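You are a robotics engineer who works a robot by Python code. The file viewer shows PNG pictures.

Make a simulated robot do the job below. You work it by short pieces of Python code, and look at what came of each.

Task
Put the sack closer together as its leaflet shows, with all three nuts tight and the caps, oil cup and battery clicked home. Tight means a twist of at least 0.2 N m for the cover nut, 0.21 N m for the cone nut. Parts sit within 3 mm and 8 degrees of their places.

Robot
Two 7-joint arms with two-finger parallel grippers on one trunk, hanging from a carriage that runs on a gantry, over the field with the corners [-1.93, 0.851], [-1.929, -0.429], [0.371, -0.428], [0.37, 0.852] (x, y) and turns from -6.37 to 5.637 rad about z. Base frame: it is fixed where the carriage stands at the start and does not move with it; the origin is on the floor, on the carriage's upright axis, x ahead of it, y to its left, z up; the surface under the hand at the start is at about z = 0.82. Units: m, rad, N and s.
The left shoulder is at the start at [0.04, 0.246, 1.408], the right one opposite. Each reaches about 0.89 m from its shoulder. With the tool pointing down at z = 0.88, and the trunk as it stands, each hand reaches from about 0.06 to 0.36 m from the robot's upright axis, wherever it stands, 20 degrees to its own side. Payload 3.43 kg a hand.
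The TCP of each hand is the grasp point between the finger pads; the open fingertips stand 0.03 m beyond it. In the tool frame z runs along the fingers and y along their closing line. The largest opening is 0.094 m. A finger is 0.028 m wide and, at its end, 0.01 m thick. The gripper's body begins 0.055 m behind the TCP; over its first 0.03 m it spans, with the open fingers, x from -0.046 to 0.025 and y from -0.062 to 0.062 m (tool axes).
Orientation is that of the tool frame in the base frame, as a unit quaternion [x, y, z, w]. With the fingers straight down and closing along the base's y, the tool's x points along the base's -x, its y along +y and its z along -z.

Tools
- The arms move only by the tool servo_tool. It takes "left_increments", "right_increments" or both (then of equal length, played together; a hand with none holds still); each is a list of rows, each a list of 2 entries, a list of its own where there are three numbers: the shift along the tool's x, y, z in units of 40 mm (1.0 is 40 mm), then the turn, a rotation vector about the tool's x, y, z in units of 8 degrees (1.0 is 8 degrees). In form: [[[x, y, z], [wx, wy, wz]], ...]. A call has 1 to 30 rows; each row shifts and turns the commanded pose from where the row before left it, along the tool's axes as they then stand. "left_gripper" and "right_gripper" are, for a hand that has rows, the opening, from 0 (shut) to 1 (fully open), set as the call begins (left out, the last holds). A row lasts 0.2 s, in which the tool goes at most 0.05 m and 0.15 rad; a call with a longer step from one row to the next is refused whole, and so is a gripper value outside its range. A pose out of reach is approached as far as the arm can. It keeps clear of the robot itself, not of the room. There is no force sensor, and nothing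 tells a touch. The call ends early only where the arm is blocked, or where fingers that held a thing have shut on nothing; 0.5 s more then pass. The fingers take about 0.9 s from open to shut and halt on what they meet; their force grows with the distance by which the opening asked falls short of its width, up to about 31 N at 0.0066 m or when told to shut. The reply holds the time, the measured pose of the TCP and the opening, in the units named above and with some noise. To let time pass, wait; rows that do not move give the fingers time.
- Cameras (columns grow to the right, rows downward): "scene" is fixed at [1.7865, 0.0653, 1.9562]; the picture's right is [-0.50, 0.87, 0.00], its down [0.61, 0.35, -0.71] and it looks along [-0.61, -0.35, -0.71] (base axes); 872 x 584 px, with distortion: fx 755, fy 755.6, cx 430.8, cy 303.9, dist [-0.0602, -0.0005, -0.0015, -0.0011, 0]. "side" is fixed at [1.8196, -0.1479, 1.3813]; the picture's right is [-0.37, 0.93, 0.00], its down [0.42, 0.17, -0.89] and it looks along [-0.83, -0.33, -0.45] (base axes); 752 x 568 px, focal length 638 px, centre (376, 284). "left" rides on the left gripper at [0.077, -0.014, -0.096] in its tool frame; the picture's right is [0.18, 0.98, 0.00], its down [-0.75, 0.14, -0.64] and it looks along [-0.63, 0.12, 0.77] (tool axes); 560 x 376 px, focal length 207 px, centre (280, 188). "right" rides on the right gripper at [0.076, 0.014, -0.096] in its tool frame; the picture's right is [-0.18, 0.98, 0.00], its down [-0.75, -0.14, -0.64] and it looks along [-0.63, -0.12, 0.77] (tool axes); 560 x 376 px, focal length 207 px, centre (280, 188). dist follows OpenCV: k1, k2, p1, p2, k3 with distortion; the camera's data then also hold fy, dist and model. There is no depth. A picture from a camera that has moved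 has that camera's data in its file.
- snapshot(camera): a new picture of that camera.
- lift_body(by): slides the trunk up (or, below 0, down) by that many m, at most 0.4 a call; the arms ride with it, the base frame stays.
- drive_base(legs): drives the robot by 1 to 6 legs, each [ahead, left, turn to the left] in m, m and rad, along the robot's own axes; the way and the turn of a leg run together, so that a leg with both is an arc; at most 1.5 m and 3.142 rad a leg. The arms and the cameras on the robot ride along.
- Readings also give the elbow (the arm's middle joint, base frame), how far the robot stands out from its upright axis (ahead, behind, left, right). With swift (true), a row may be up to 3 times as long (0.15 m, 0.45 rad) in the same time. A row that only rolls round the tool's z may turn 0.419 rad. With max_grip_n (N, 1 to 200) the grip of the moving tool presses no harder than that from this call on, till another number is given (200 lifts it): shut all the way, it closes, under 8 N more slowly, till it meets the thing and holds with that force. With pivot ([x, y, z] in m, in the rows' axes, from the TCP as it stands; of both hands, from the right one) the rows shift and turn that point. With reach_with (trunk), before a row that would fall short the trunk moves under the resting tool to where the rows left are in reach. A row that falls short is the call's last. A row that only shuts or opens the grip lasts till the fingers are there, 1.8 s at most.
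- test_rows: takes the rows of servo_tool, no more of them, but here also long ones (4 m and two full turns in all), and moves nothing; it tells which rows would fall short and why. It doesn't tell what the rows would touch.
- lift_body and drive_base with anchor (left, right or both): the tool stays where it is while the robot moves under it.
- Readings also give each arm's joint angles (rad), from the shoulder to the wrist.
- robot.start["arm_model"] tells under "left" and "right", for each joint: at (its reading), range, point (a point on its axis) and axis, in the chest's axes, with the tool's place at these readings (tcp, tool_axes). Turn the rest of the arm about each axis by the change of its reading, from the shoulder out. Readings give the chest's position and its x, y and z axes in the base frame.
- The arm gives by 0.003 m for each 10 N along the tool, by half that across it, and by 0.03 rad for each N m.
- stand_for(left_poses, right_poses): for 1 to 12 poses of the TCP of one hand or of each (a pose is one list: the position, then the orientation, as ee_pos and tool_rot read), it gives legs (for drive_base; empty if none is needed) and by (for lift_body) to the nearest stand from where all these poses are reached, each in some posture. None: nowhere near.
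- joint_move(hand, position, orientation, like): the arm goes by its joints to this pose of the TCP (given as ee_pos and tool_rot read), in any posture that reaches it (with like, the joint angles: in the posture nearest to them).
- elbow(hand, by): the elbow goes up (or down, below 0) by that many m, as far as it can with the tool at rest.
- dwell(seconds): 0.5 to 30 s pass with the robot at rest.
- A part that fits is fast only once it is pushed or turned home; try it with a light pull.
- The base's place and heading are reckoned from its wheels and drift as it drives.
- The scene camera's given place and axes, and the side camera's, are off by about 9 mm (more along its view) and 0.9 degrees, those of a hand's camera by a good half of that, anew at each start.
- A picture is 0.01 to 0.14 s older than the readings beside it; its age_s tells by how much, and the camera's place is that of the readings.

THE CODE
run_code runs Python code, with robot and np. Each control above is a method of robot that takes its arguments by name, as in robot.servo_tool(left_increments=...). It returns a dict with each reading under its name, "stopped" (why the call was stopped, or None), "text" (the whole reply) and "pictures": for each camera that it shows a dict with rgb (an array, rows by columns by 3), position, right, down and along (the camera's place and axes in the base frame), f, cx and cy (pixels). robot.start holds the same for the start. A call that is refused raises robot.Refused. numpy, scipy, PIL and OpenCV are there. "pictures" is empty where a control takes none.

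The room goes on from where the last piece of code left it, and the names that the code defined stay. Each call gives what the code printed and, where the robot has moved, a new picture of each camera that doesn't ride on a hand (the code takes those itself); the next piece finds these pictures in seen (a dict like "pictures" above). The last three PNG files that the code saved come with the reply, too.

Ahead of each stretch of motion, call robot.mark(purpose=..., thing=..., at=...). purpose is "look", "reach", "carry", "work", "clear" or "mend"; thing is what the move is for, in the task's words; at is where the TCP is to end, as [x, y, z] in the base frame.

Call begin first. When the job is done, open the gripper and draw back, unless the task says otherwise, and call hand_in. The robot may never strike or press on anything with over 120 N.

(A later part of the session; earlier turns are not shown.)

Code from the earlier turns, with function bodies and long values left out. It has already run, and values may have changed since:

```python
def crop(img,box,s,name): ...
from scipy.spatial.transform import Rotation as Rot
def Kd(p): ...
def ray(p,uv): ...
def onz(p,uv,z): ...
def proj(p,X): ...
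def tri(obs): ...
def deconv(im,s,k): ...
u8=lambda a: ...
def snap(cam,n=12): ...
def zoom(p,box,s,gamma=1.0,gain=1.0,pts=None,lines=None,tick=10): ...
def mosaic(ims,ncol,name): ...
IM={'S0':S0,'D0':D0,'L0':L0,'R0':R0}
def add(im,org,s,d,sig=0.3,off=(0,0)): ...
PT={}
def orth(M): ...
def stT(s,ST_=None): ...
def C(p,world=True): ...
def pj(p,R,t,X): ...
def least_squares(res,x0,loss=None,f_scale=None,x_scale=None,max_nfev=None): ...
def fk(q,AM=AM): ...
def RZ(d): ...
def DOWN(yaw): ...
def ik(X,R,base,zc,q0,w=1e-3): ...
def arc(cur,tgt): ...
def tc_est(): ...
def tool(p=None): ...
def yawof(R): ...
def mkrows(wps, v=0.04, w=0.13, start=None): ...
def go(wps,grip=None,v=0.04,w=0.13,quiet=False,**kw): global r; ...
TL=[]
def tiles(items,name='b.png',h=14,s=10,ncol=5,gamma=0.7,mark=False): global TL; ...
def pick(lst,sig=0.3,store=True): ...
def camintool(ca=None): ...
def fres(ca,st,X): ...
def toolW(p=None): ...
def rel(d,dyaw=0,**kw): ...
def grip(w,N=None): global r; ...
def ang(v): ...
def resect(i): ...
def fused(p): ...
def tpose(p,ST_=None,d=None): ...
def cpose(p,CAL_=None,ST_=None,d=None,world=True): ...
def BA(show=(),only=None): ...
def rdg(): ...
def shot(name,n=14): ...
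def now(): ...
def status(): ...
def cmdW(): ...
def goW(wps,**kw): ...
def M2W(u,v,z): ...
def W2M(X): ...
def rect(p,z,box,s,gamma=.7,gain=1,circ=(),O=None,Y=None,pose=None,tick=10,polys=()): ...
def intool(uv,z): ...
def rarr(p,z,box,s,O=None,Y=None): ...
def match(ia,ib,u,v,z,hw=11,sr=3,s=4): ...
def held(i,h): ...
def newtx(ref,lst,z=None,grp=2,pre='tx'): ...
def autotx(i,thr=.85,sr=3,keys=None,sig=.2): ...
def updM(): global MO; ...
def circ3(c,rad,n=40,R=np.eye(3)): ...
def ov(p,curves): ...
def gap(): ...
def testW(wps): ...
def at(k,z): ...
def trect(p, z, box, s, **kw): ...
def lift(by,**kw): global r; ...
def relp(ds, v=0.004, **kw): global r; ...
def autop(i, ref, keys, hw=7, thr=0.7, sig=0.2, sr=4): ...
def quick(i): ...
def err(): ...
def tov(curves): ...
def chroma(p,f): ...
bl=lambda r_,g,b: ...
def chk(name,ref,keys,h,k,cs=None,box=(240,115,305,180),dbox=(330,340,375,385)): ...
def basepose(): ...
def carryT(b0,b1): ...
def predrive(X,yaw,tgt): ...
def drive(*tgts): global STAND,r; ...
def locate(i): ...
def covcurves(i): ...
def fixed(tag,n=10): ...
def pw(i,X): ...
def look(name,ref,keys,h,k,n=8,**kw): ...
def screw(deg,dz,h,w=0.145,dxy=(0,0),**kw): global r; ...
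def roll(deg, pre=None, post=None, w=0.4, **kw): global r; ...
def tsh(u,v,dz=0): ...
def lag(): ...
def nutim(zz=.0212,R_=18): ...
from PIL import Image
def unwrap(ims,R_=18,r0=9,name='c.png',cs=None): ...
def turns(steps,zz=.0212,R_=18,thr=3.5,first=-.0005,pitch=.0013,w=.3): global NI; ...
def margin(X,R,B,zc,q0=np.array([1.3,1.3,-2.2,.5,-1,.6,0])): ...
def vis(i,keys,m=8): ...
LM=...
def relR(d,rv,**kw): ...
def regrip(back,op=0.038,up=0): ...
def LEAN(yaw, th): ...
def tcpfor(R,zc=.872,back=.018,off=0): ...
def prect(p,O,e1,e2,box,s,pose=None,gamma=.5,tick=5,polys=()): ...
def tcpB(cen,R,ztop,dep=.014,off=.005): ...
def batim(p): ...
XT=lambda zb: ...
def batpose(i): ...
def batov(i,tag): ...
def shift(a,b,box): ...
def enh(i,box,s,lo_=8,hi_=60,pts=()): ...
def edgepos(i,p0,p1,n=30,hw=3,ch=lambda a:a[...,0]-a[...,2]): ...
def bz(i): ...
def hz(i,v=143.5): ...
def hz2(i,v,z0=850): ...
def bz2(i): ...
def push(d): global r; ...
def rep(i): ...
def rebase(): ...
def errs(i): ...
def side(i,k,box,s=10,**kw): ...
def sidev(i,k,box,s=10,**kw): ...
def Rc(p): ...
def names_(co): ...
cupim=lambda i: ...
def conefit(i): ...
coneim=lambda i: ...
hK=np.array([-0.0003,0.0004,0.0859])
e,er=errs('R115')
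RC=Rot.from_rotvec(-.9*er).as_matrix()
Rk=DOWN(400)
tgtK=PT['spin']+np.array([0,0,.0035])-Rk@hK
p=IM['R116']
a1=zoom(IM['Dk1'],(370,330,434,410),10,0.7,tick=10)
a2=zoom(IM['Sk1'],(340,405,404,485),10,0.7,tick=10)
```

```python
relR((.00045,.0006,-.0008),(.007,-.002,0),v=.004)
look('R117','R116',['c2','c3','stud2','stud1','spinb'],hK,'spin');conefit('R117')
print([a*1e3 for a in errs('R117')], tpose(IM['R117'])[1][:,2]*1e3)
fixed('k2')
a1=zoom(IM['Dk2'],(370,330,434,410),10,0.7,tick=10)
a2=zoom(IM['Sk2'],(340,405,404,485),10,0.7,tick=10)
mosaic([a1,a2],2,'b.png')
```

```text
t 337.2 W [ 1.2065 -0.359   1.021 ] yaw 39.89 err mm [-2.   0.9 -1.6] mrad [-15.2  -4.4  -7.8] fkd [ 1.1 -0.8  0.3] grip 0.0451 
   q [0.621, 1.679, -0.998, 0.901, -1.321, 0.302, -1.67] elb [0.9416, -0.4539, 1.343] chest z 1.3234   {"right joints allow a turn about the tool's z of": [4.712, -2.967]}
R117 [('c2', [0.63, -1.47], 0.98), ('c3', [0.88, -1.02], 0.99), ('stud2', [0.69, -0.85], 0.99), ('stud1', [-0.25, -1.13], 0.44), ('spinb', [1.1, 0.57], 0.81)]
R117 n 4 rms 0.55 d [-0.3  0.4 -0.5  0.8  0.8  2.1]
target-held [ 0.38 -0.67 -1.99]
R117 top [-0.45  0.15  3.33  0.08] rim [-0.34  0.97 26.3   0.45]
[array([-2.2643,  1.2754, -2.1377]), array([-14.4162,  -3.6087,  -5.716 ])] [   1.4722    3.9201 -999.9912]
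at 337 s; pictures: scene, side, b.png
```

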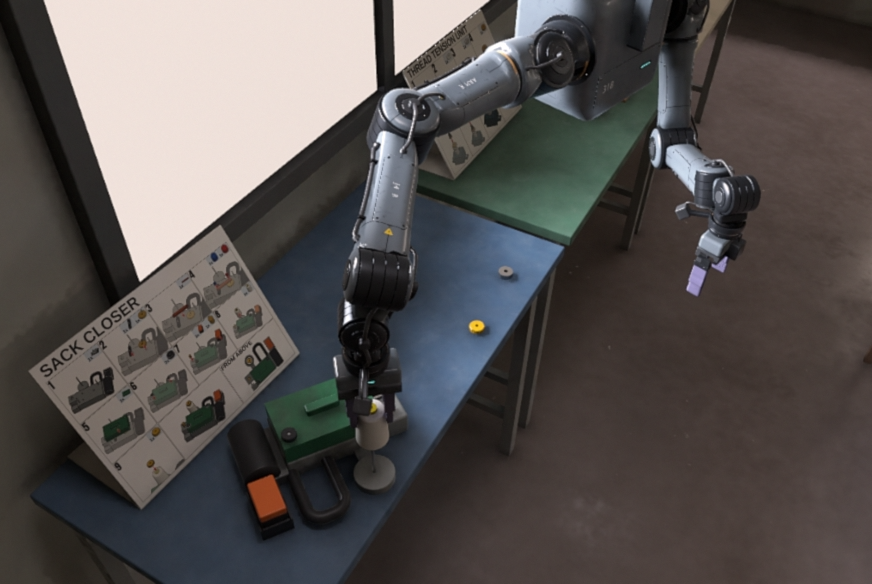

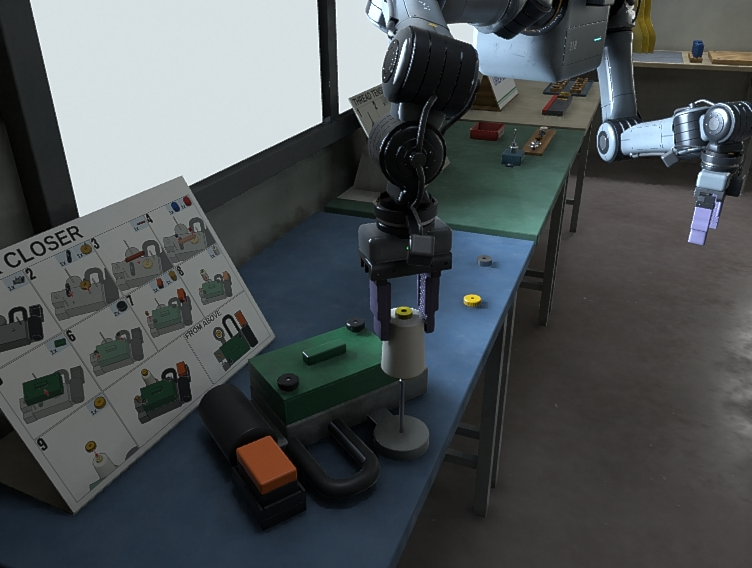

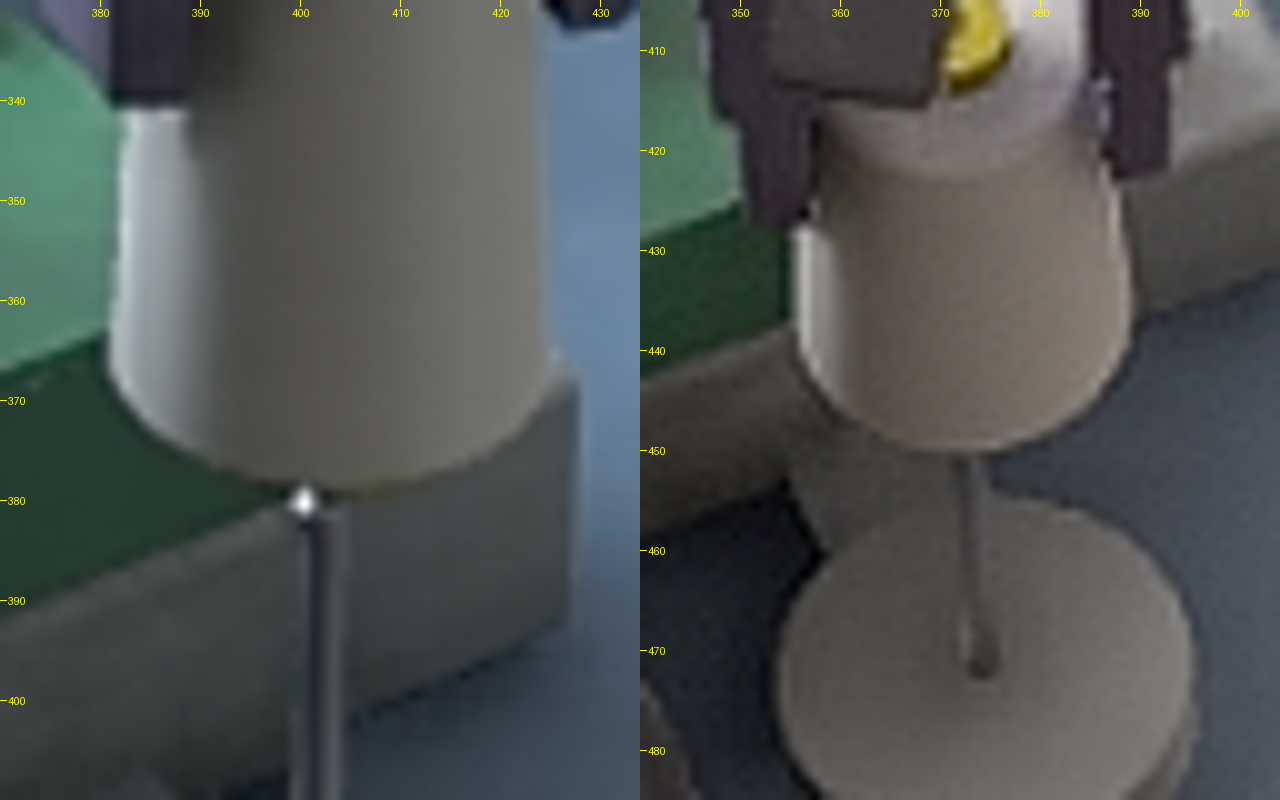

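```python
relp([(.00025,-.0005,-.001),(0,0,-.006)],v=.003)
look('R118','R115',['c2','c3','stud2'],hK,'spin');conefit('R118')
print([a*1e3 for a in errs('R118')], tpose(IM['R118'])[1][:,2]*1e3)
fixed('k3')
a1=zoom(IM['Dk3'],(370,330,434,410),10,0.7,tick=10)
a2=zoom(IM['Sk3'],(340,405,404,485),10,0.7,tick=10)
mosaic([a1,a2],2,'b.png')
```

```text
t 339.0 W [ 1.2072 -0.3603  1.0133] yaw 39.87 err mm [-1.5  0.1 -2.3] mrad [-13.3  -4.8  -8.1] fkd [ 0.8 -1.2  0.3] grip 0.0451 
   q [0.614, 1.672, -1.016, 0.897, -1.299, 0.312, -1.665] elb [0.9419, -0.4527, 1.3433] chest z 1.3234   {"right joints allow a turn about the tool's z of": [4.712, -2.967]}
R118 [('c2', [-0.24, -0.84], 0.64), ('c3', [0.45, -0.2], 0.94), ('stud2', [0.47, -0.87], 0.98)]
R118 n 2 rms 0.28 d [-0.1  0.2 -0.3  0.4  0.3  0.1]
target-held [-0.59  0.65  5.53]
R118 top [-0.46  0.14  3.34  0.08] rim [-0.33  0.89 26.3   0.49]
[array([-1.6239,  0.33  , -2.6587]), array([-12.8689,  -4.5324,  -8.0035])] [   2.4275    5.4644 -999.9821]
at 339 s; pictures: scene, side, b.png
```

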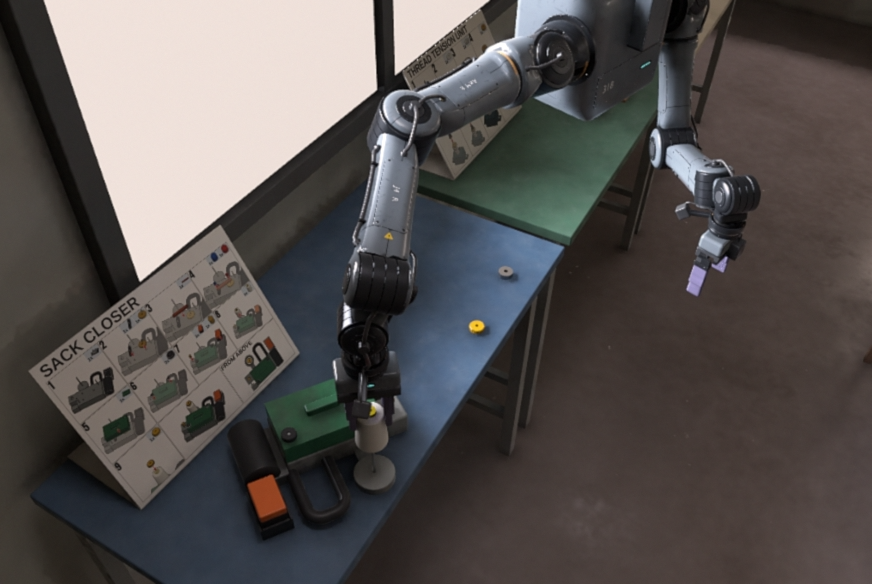

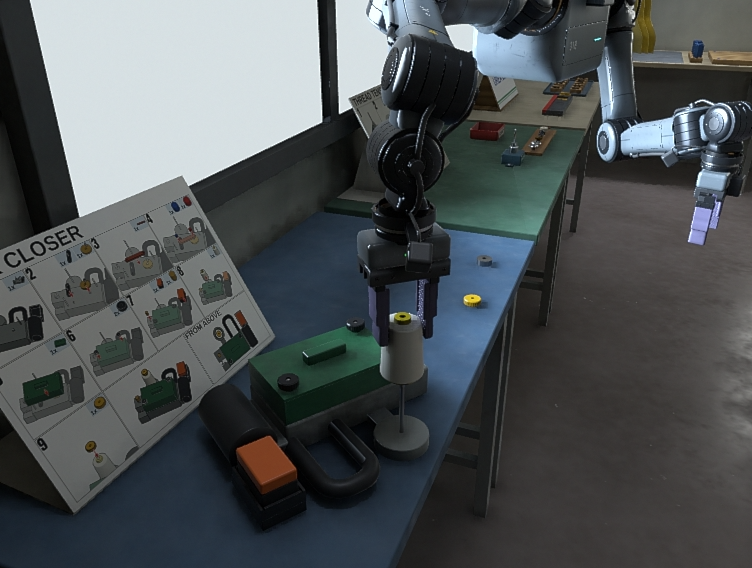

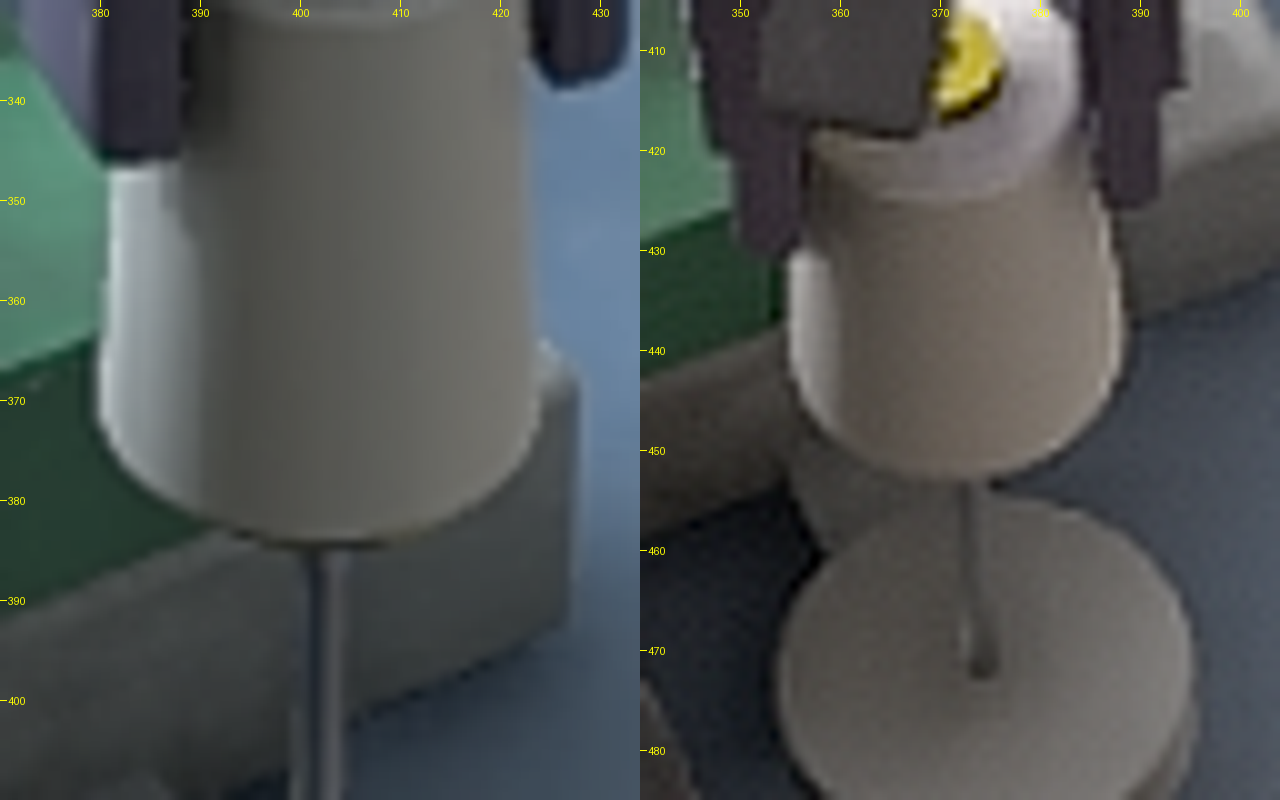

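```python
relR((-.0005,.0011,-.082),(-.003,.0015,0),v=.009)
look('R119','R118',['c2','c3','stud2'],np.array([-0.00014,0.00045,0.0015]),'spin');conefit('R119')
print([a*1e3 for a in errs('R119')], tpose(IM['R119'])[1][:,2]*1e3)
print('bottom',held('R119',hK))
p=IM['R119'];Image.fromarray(p['rgb'].astype(np.uint8)).resize((1680,1128),Image.LANCZOS).save('c.png')
```

```text
t 341.5 W [ 1.2069 -0.3597  0.9318] yaw 39.86 err mm [-1.4 -0.4 -1.8] mrad [-10.   -7.1  -8.4] fkd [ 1.  -0.7  0.4] grip 0.0451 
   q [0.539, 1.552, -1.129, 0.815, -1.101, 0.38, -1.607] elb [0.9447, -0.4346, 1.3013] chest z 1.3234   {"right joints allow a turn about the tool's z of": [5.061, -1.396]}
R119 [('c3', [0.33, -1.09], 0.83), ('stud2', [0.94, -0.77], 0.67)]
R119 n 1 rms 0.01 d [ 0.   0.3 -0.4  0.4  0.2  0.4]
target-held [-0.32  0.42  2.71]
R119 top [0.06 0.39 3.49 0.37] rim [-0.49  1.85 26.3   0.19]
[array([-1.3495, -0.1441, -2.2332]), array([-9.6487, -6.8511, -8.0277])] [   3.2355    5.6874 -999.9786]
bottom [ 1.2072 -0.3594  0.8455]
at 342 s; pictures: scene, side, c.png
```

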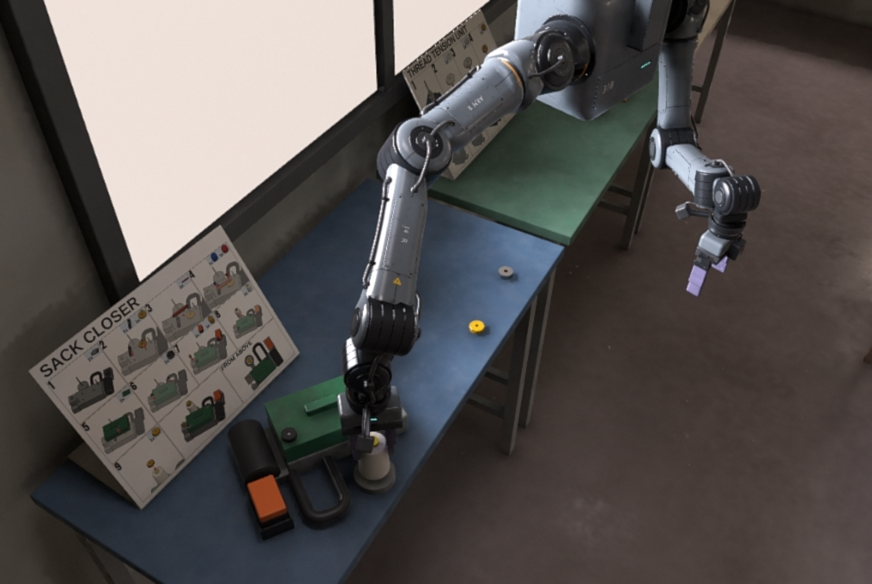

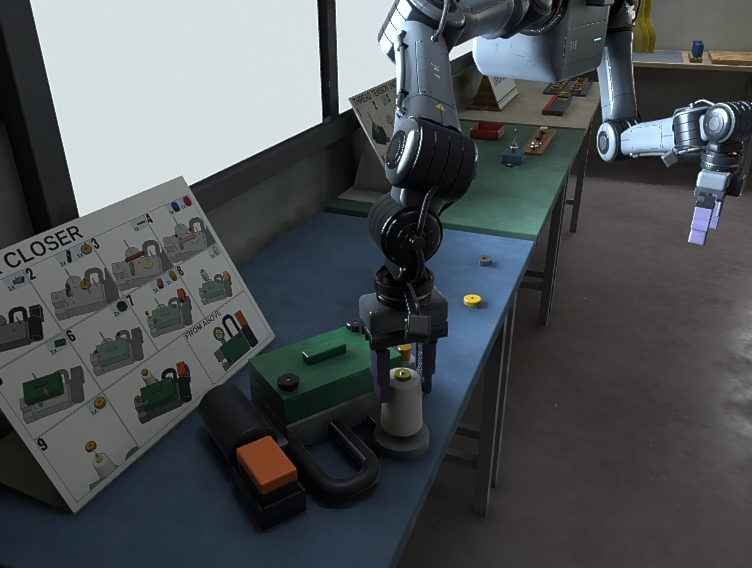

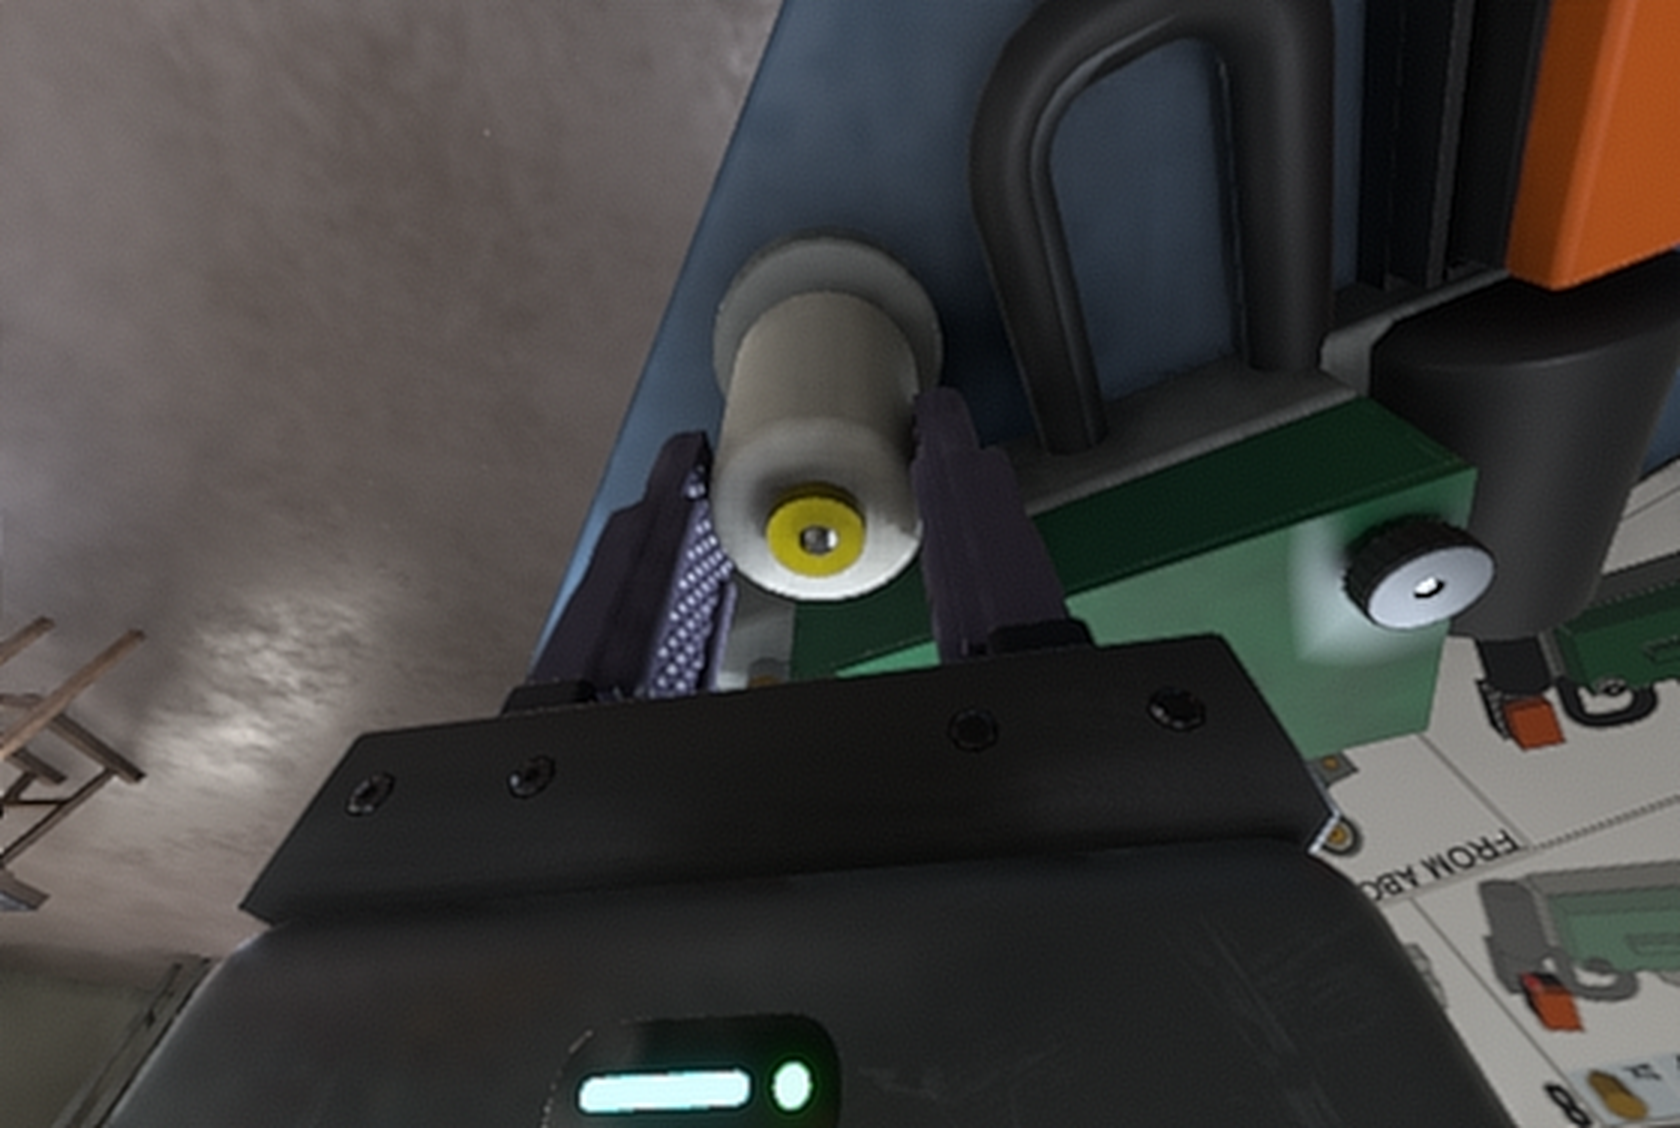

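```python
relp([(0,0,-.0085)],v=.003)
look('R120','R119',['c3','stud2'],np.array([-0.00014,0.00045,0.0015]),'spin')
print([a*1e3 for a in errs('R120')], tpose(IM['R120'])[1][:,2]*1e3)
print('bottom',held('R120',hK))
fixed('k4')
mosaic([zoom(IM['R119'],(232,130,312,210),8,0.8),zoom(IM['R120'],(232,130,312,210),8,0.8),zoom(IM['Dk4'],(362,385,442,465),8,0.6),zoom(IM['Dk4'],(382,355,422,395),16,0.6)],2,'b.png')
```

```text
t 342.5 W [ 1.2076 -0.3611  0.9264] yaw 39.91 err mm [-0.6 -1.8  1.2] mrad [-7.6 -4.2 -7.5] fkd [1.1 0.5 0.1] grip 0.0451 
   q [0.534, 1.536, -1.131, 0.792, -1.094, 0.387, -1.616] elb [0.9445, -0.4296, 1.2968] chest z 1.3236   {"right joints allow a turn about the tool's z of": [5.061, -1.396]}
R120 [('c3', [0.86, -0.97], 0.97)]
R120 n 1 rms 0.0 d [-0.1  0.4 -0.5  0.5  0.3  0.2]
target-held [-0.9   1.67  8.28]
[array([-0.7626, -1.4041,  0.6972]), array([-7.1516, -3.8601, -7.2372])] [   0.2453    8.1951 -999.9664]
bottom [ 1.2075 -0.3605  0.8399]
at 343 s; pictures: scene, side, b.png
```

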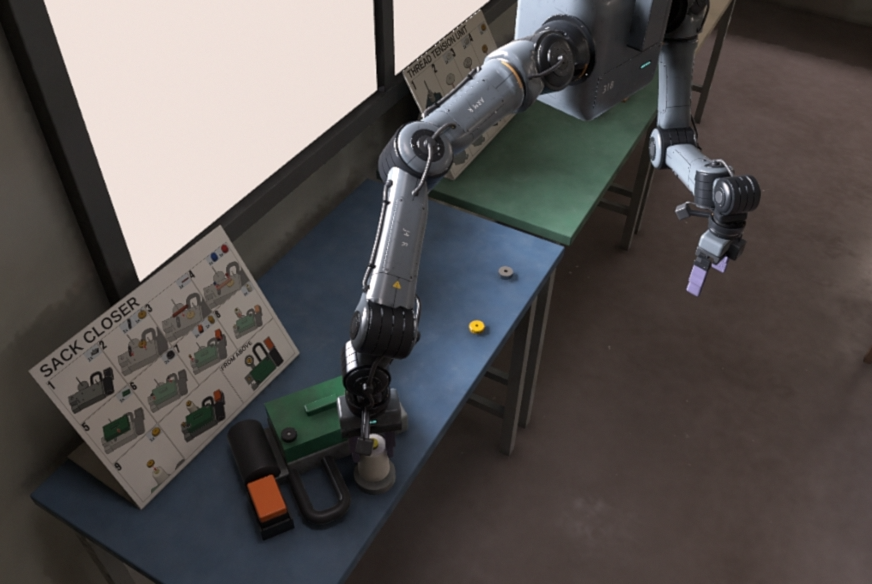

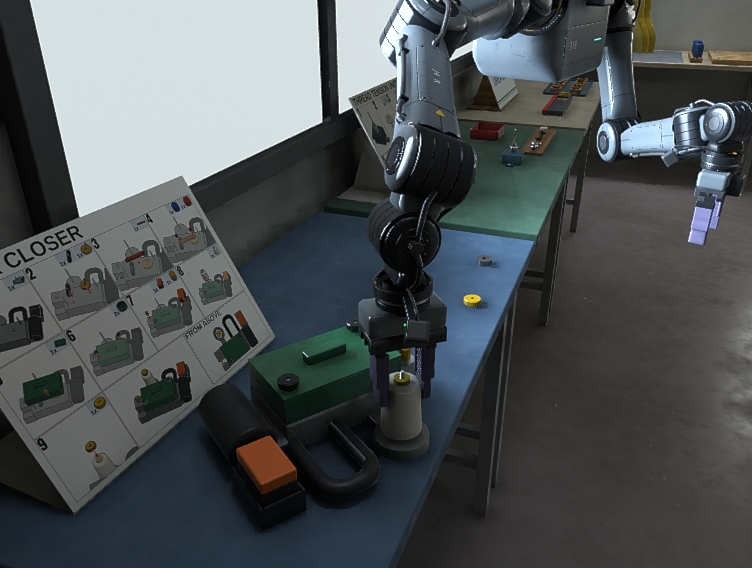

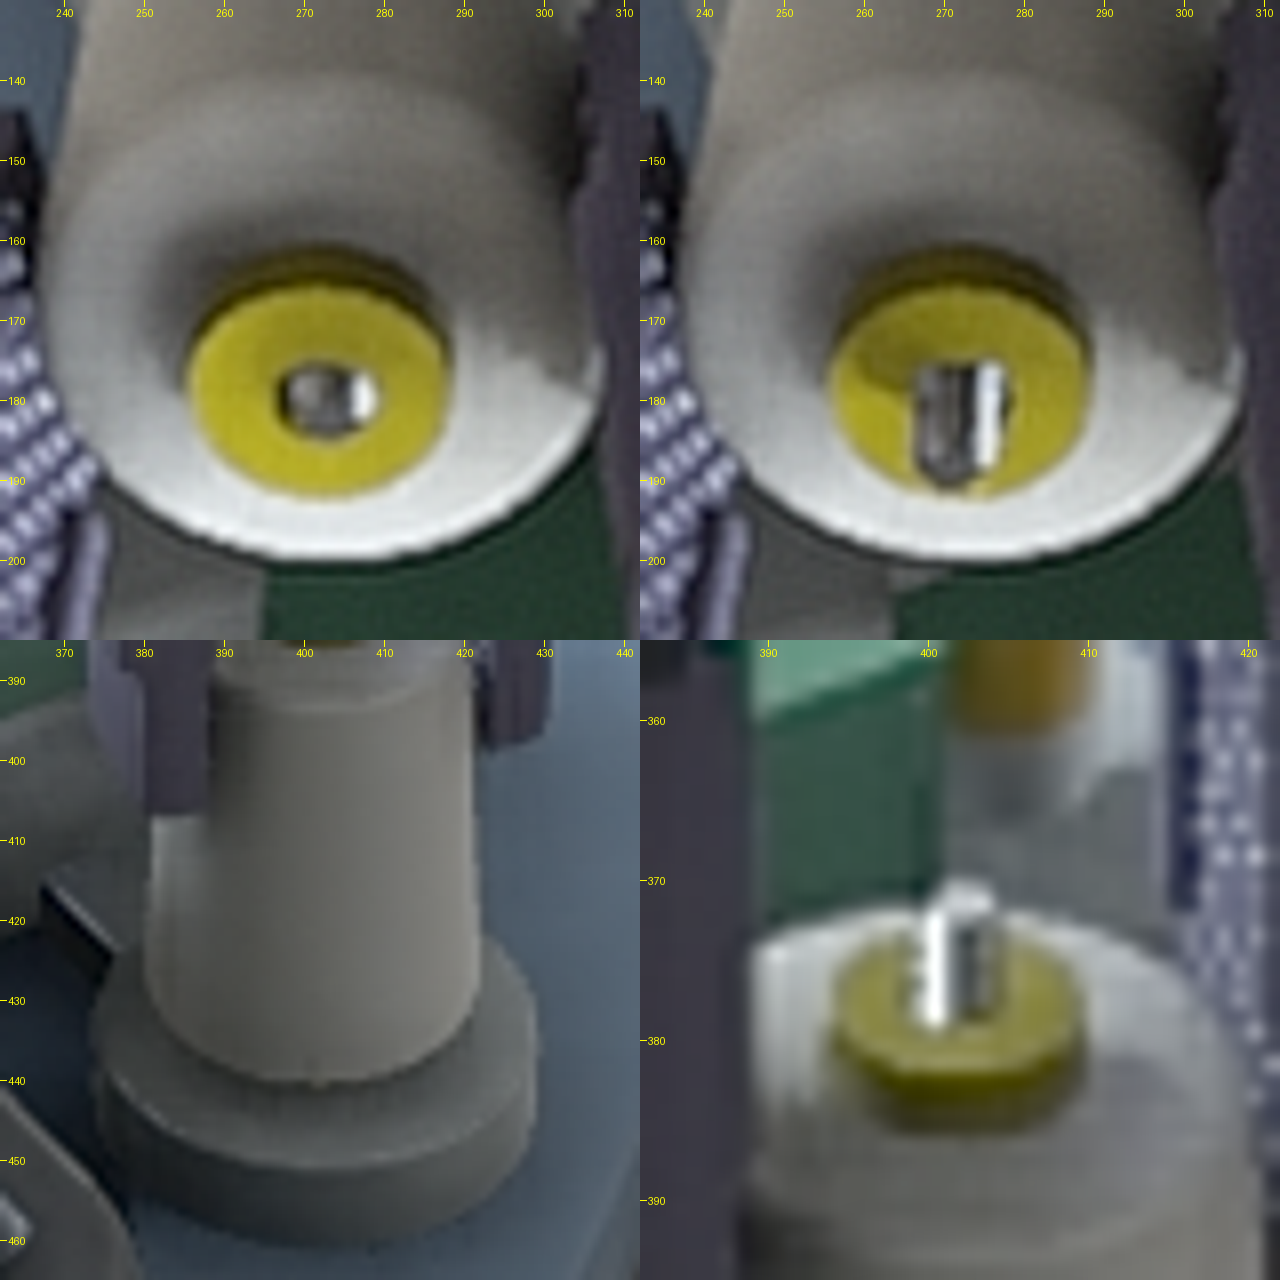

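```python
for bx in [(250,340,340,425),(230,430,310,520),(372,440,432,462)]: print(shift('Dk3','Dk4',bx))
B=(0.02,-0.335,75)
Xn=at('ynut',0.99)+np.array([-0.003,-0.010,0])
Xp,Rp=predrive(Xn,435,B);print(Xp)
robot.mark(purpose='clear',thing='thread cone',at=[1.207,-0.359,0.99])
relp([(0,0,.0025)],grip=.06,v=.004)
c0,R0_=cmdW()
goW([(c0+np.array([0,0,.05]),R0_)],v=.02)
look('R121','R119',['c3','stud2'],np.zeros(3),'spin')
fixed('k5')
for bx in [(250,340,340,425),(230,430,310,520),(372,440,432,462),(380,412,424,442)]: print(shift('Dk3','Dk5',bx),shift('Dk4','Dk5',bx))
print(bz('Dk5')[0])
p=IM['R121'];Image.fromarray(p['rgb'].astype(np.uint8)).resize((1680,1128),Image.LANCZOS).save('c.png')
tiles(vis('R121',['c2','c3','c4','stud2','spin']),mark=True)
```

```text
(array([-0.02, -0.02], dtype=float32), 0.997)
(array([-0.02,  0.01], dtype=float32), 1.0)
(array([3.48, 2.35], dtype=float32), 0.895)
[ 1.1387 -0.3919  0.99  ]
t 343.4 W [ 1.2072 -0.3606  0.926 ] yaw 39.96 err mm [-1.  -1.3 -1.6] mrad [-14.9  -9.2  -6.7] fkd [0.7 0.4 0.2] grip 0.0602 
   q [0.534, 1.539, -1.131, 0.803, -1.093, 0.377, -1.609] elb [0.9417, -0.4326, 1.2976] chest z 1.3234   {"right joints allow a turn about the tool's z of": [4.712, -1.396]}
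t 344.8 W [ 1.2073 -0.3601  0.9764] yaw 39.88 err mm [-0.9 -0.8 -1.2] mrad [-15.1  -9.   -8. ] fkd [ 0.7 -1.   0.2] grip 0.0602 
   q [0.567, 1.632, -1.073, 0.888, -1.192, 0.347, -1.618] elb [0.9446, -0.4436, 1.3265] chest z 1.3234   {"right joints allow a turn about the tool's z of": [4.538, -1.396]}
R121 [('c3', [1.36, -0.12], 0.91)]
R121 n 1 rms 0.12 d [-0.7  0.4 -0.4  0.5  0.6 -1. ]
target-held [  0.18   0.25 -43.4 ]
(array([-0.01, -0.01], dtype=float32), 0.999) (array([-0.  ,  0.01], dtype=float32), 0.999)
(array([-0.03, -0.  ], dtype=float32), 1.0) (array([-0.01, -0.  ], dtype=float32), 1.0)
(array([3.03, 2.21], dtype=float32), 0.909) (array([-0.12, -0.03], dtype=float32), 0.997)
(array([-2.  , -8.87], dtype=float32), 0.865) (array([0.14, 0.07], dtype=float32), 0.993)
0.92
at 345 s; pictures: scene, side, c.png, b.png
```

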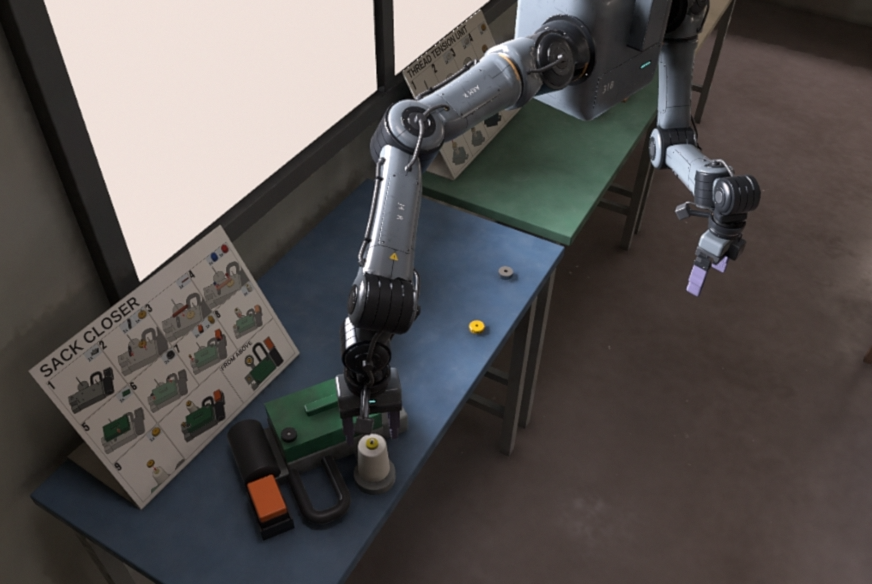

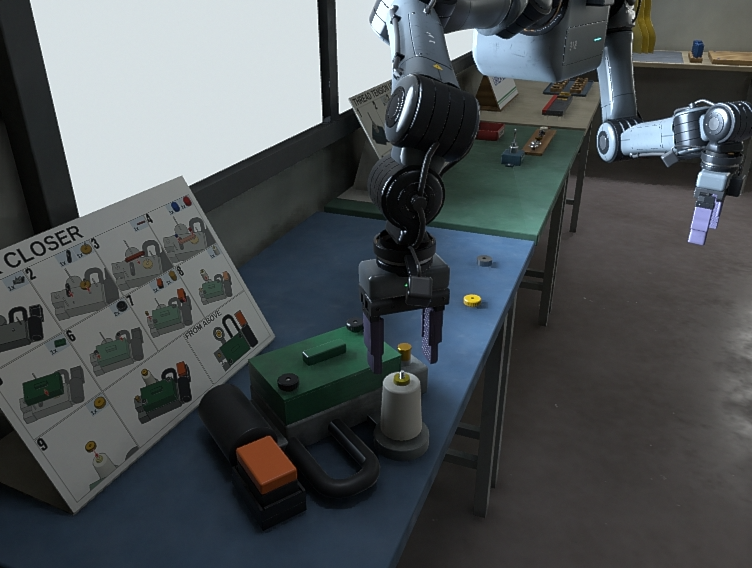

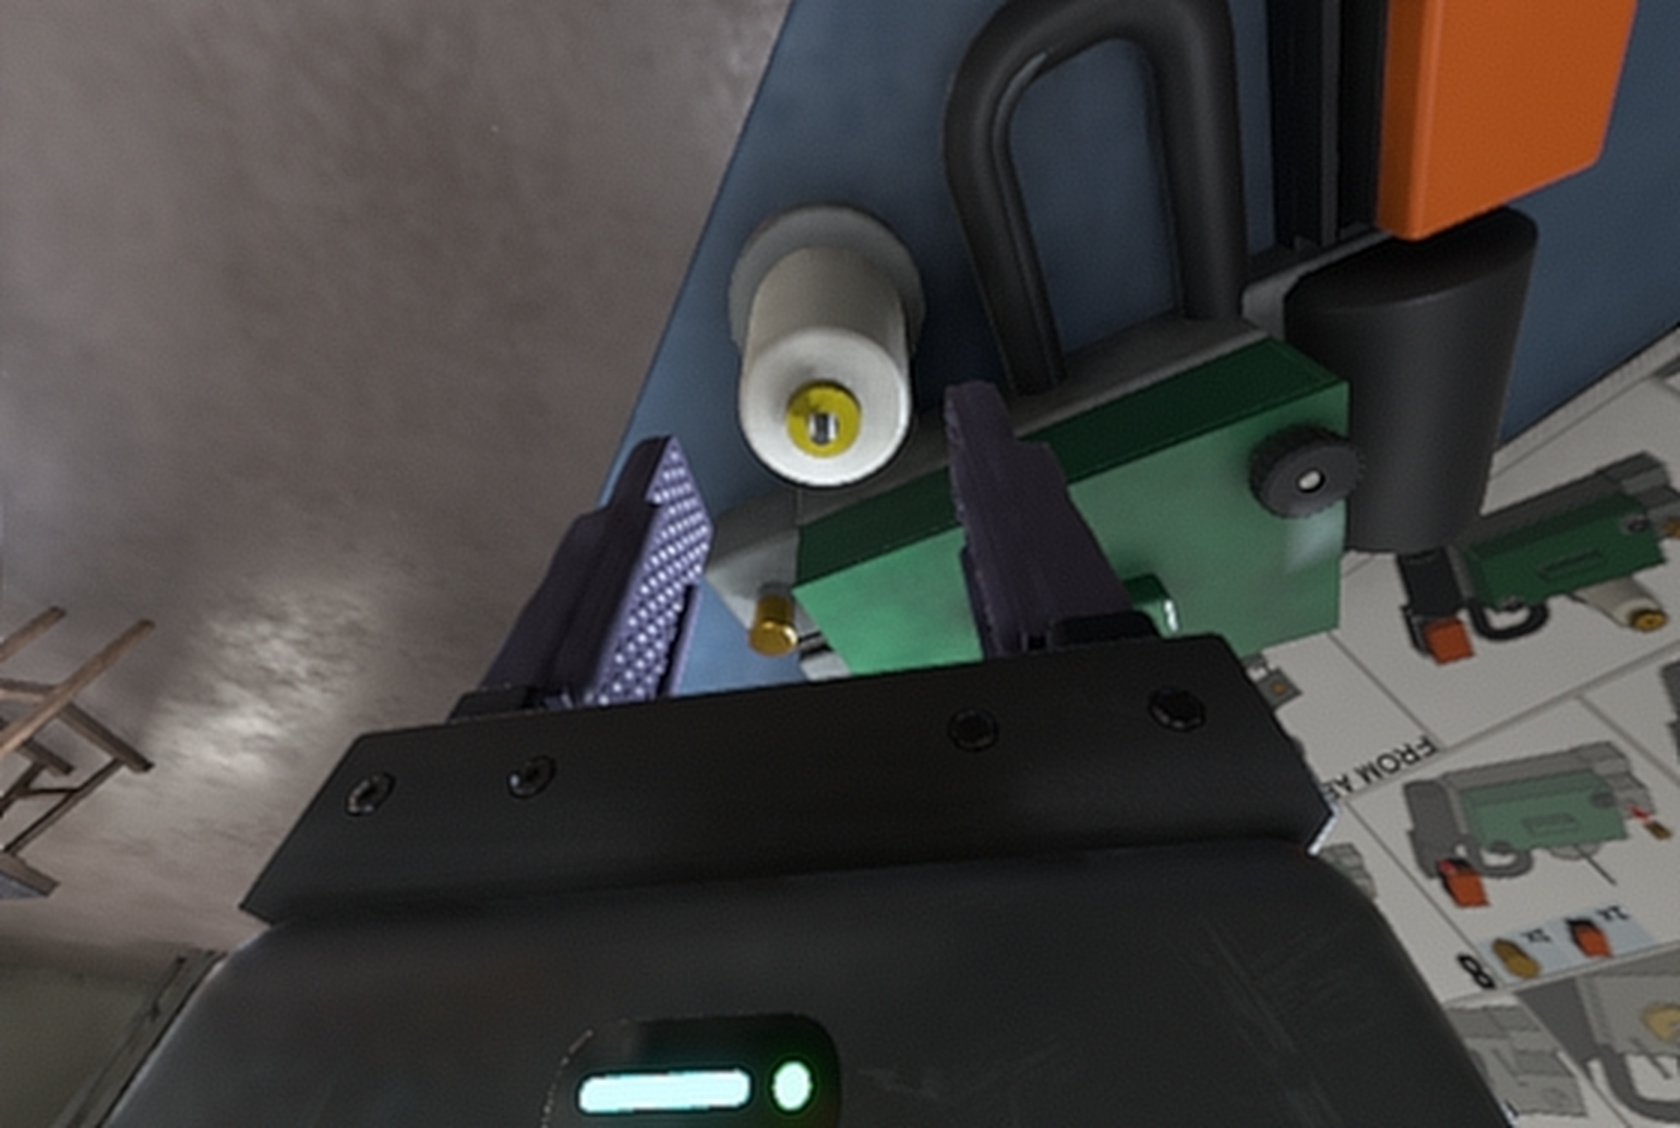

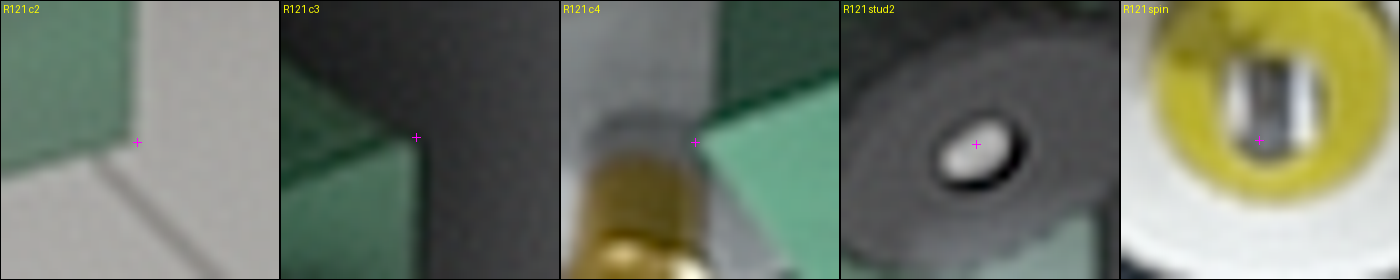

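```python
pick([(134,146,.5),(419,142,.3),(699,138,.3),(976,150,.3)]);quick('R121')
tiles(vis('R121',['c2','c3','c4','stud2','spin']),mark=True,name='a.png')
robot.mark(purpose='reach',thing='cone nut',at=[0.801,-0.367,0.854])
Xn=at('ynut',0.985)+np.array([0,-0.003,0])
Xp,Rp=predrive(Xn,RC@DOWN(435),B)
goW([(Xp,Rp)],grip=.054,v=.03)
drive(B)
shot('R122')
p=IM['R122'];Image.fromarray(p['rgb'].astype(np.uint8)).resize((1680,1128),Image.LANCZOS).save('c.png')
tiles(vis('R122',['ynut','grey','tabc','leafc','c1','c2','c3','c4','stud1','stud2','spin']),mark=True,h=20,s=7)
```

```text
R121 n 4 rms 0.21 d [-0.8  0.7 -0.1  0.9  1.1  1. ]
t 346.3 W [ 1.1399 -0.3858  0.9841] yaw 74.74 err mm [-1.7 -0.8 -0.9] mrad [-12.5  -8.4  -9.4] fkd [ 2.2  0.6 -1.2] grip 0.0541 
   q [0.578, 1.922, -1.34, 1.426, -0.874, 0.382, -1.88] elb [0.914, -0.5, 1.4018] chest z 1.3237   {"right joints allow a turn about the tool's z of": [5.061, -2.269]}
base [ 0.0192 -0.3362] 74.95 left [0.1643, 0.0289, 0.9312]
t 348.4 W [ 0.7976 -0.3723  0.9826] yaw 74.67 err mm [-1.4  0.6 -2.4] mrad [-12.   -8.  -10.7] fkd [ 1.5 -0.2  0.9] grip 0.0541 
   q [0.578, 1.92, -1.339, 1.424, -0.874, 0.382, -1.878] elb [0.5768, -0.4904, 1.4018] chest z 1.3253   {}
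at 348 s; pictures: scene, side, a.png, c.png, b.png
```

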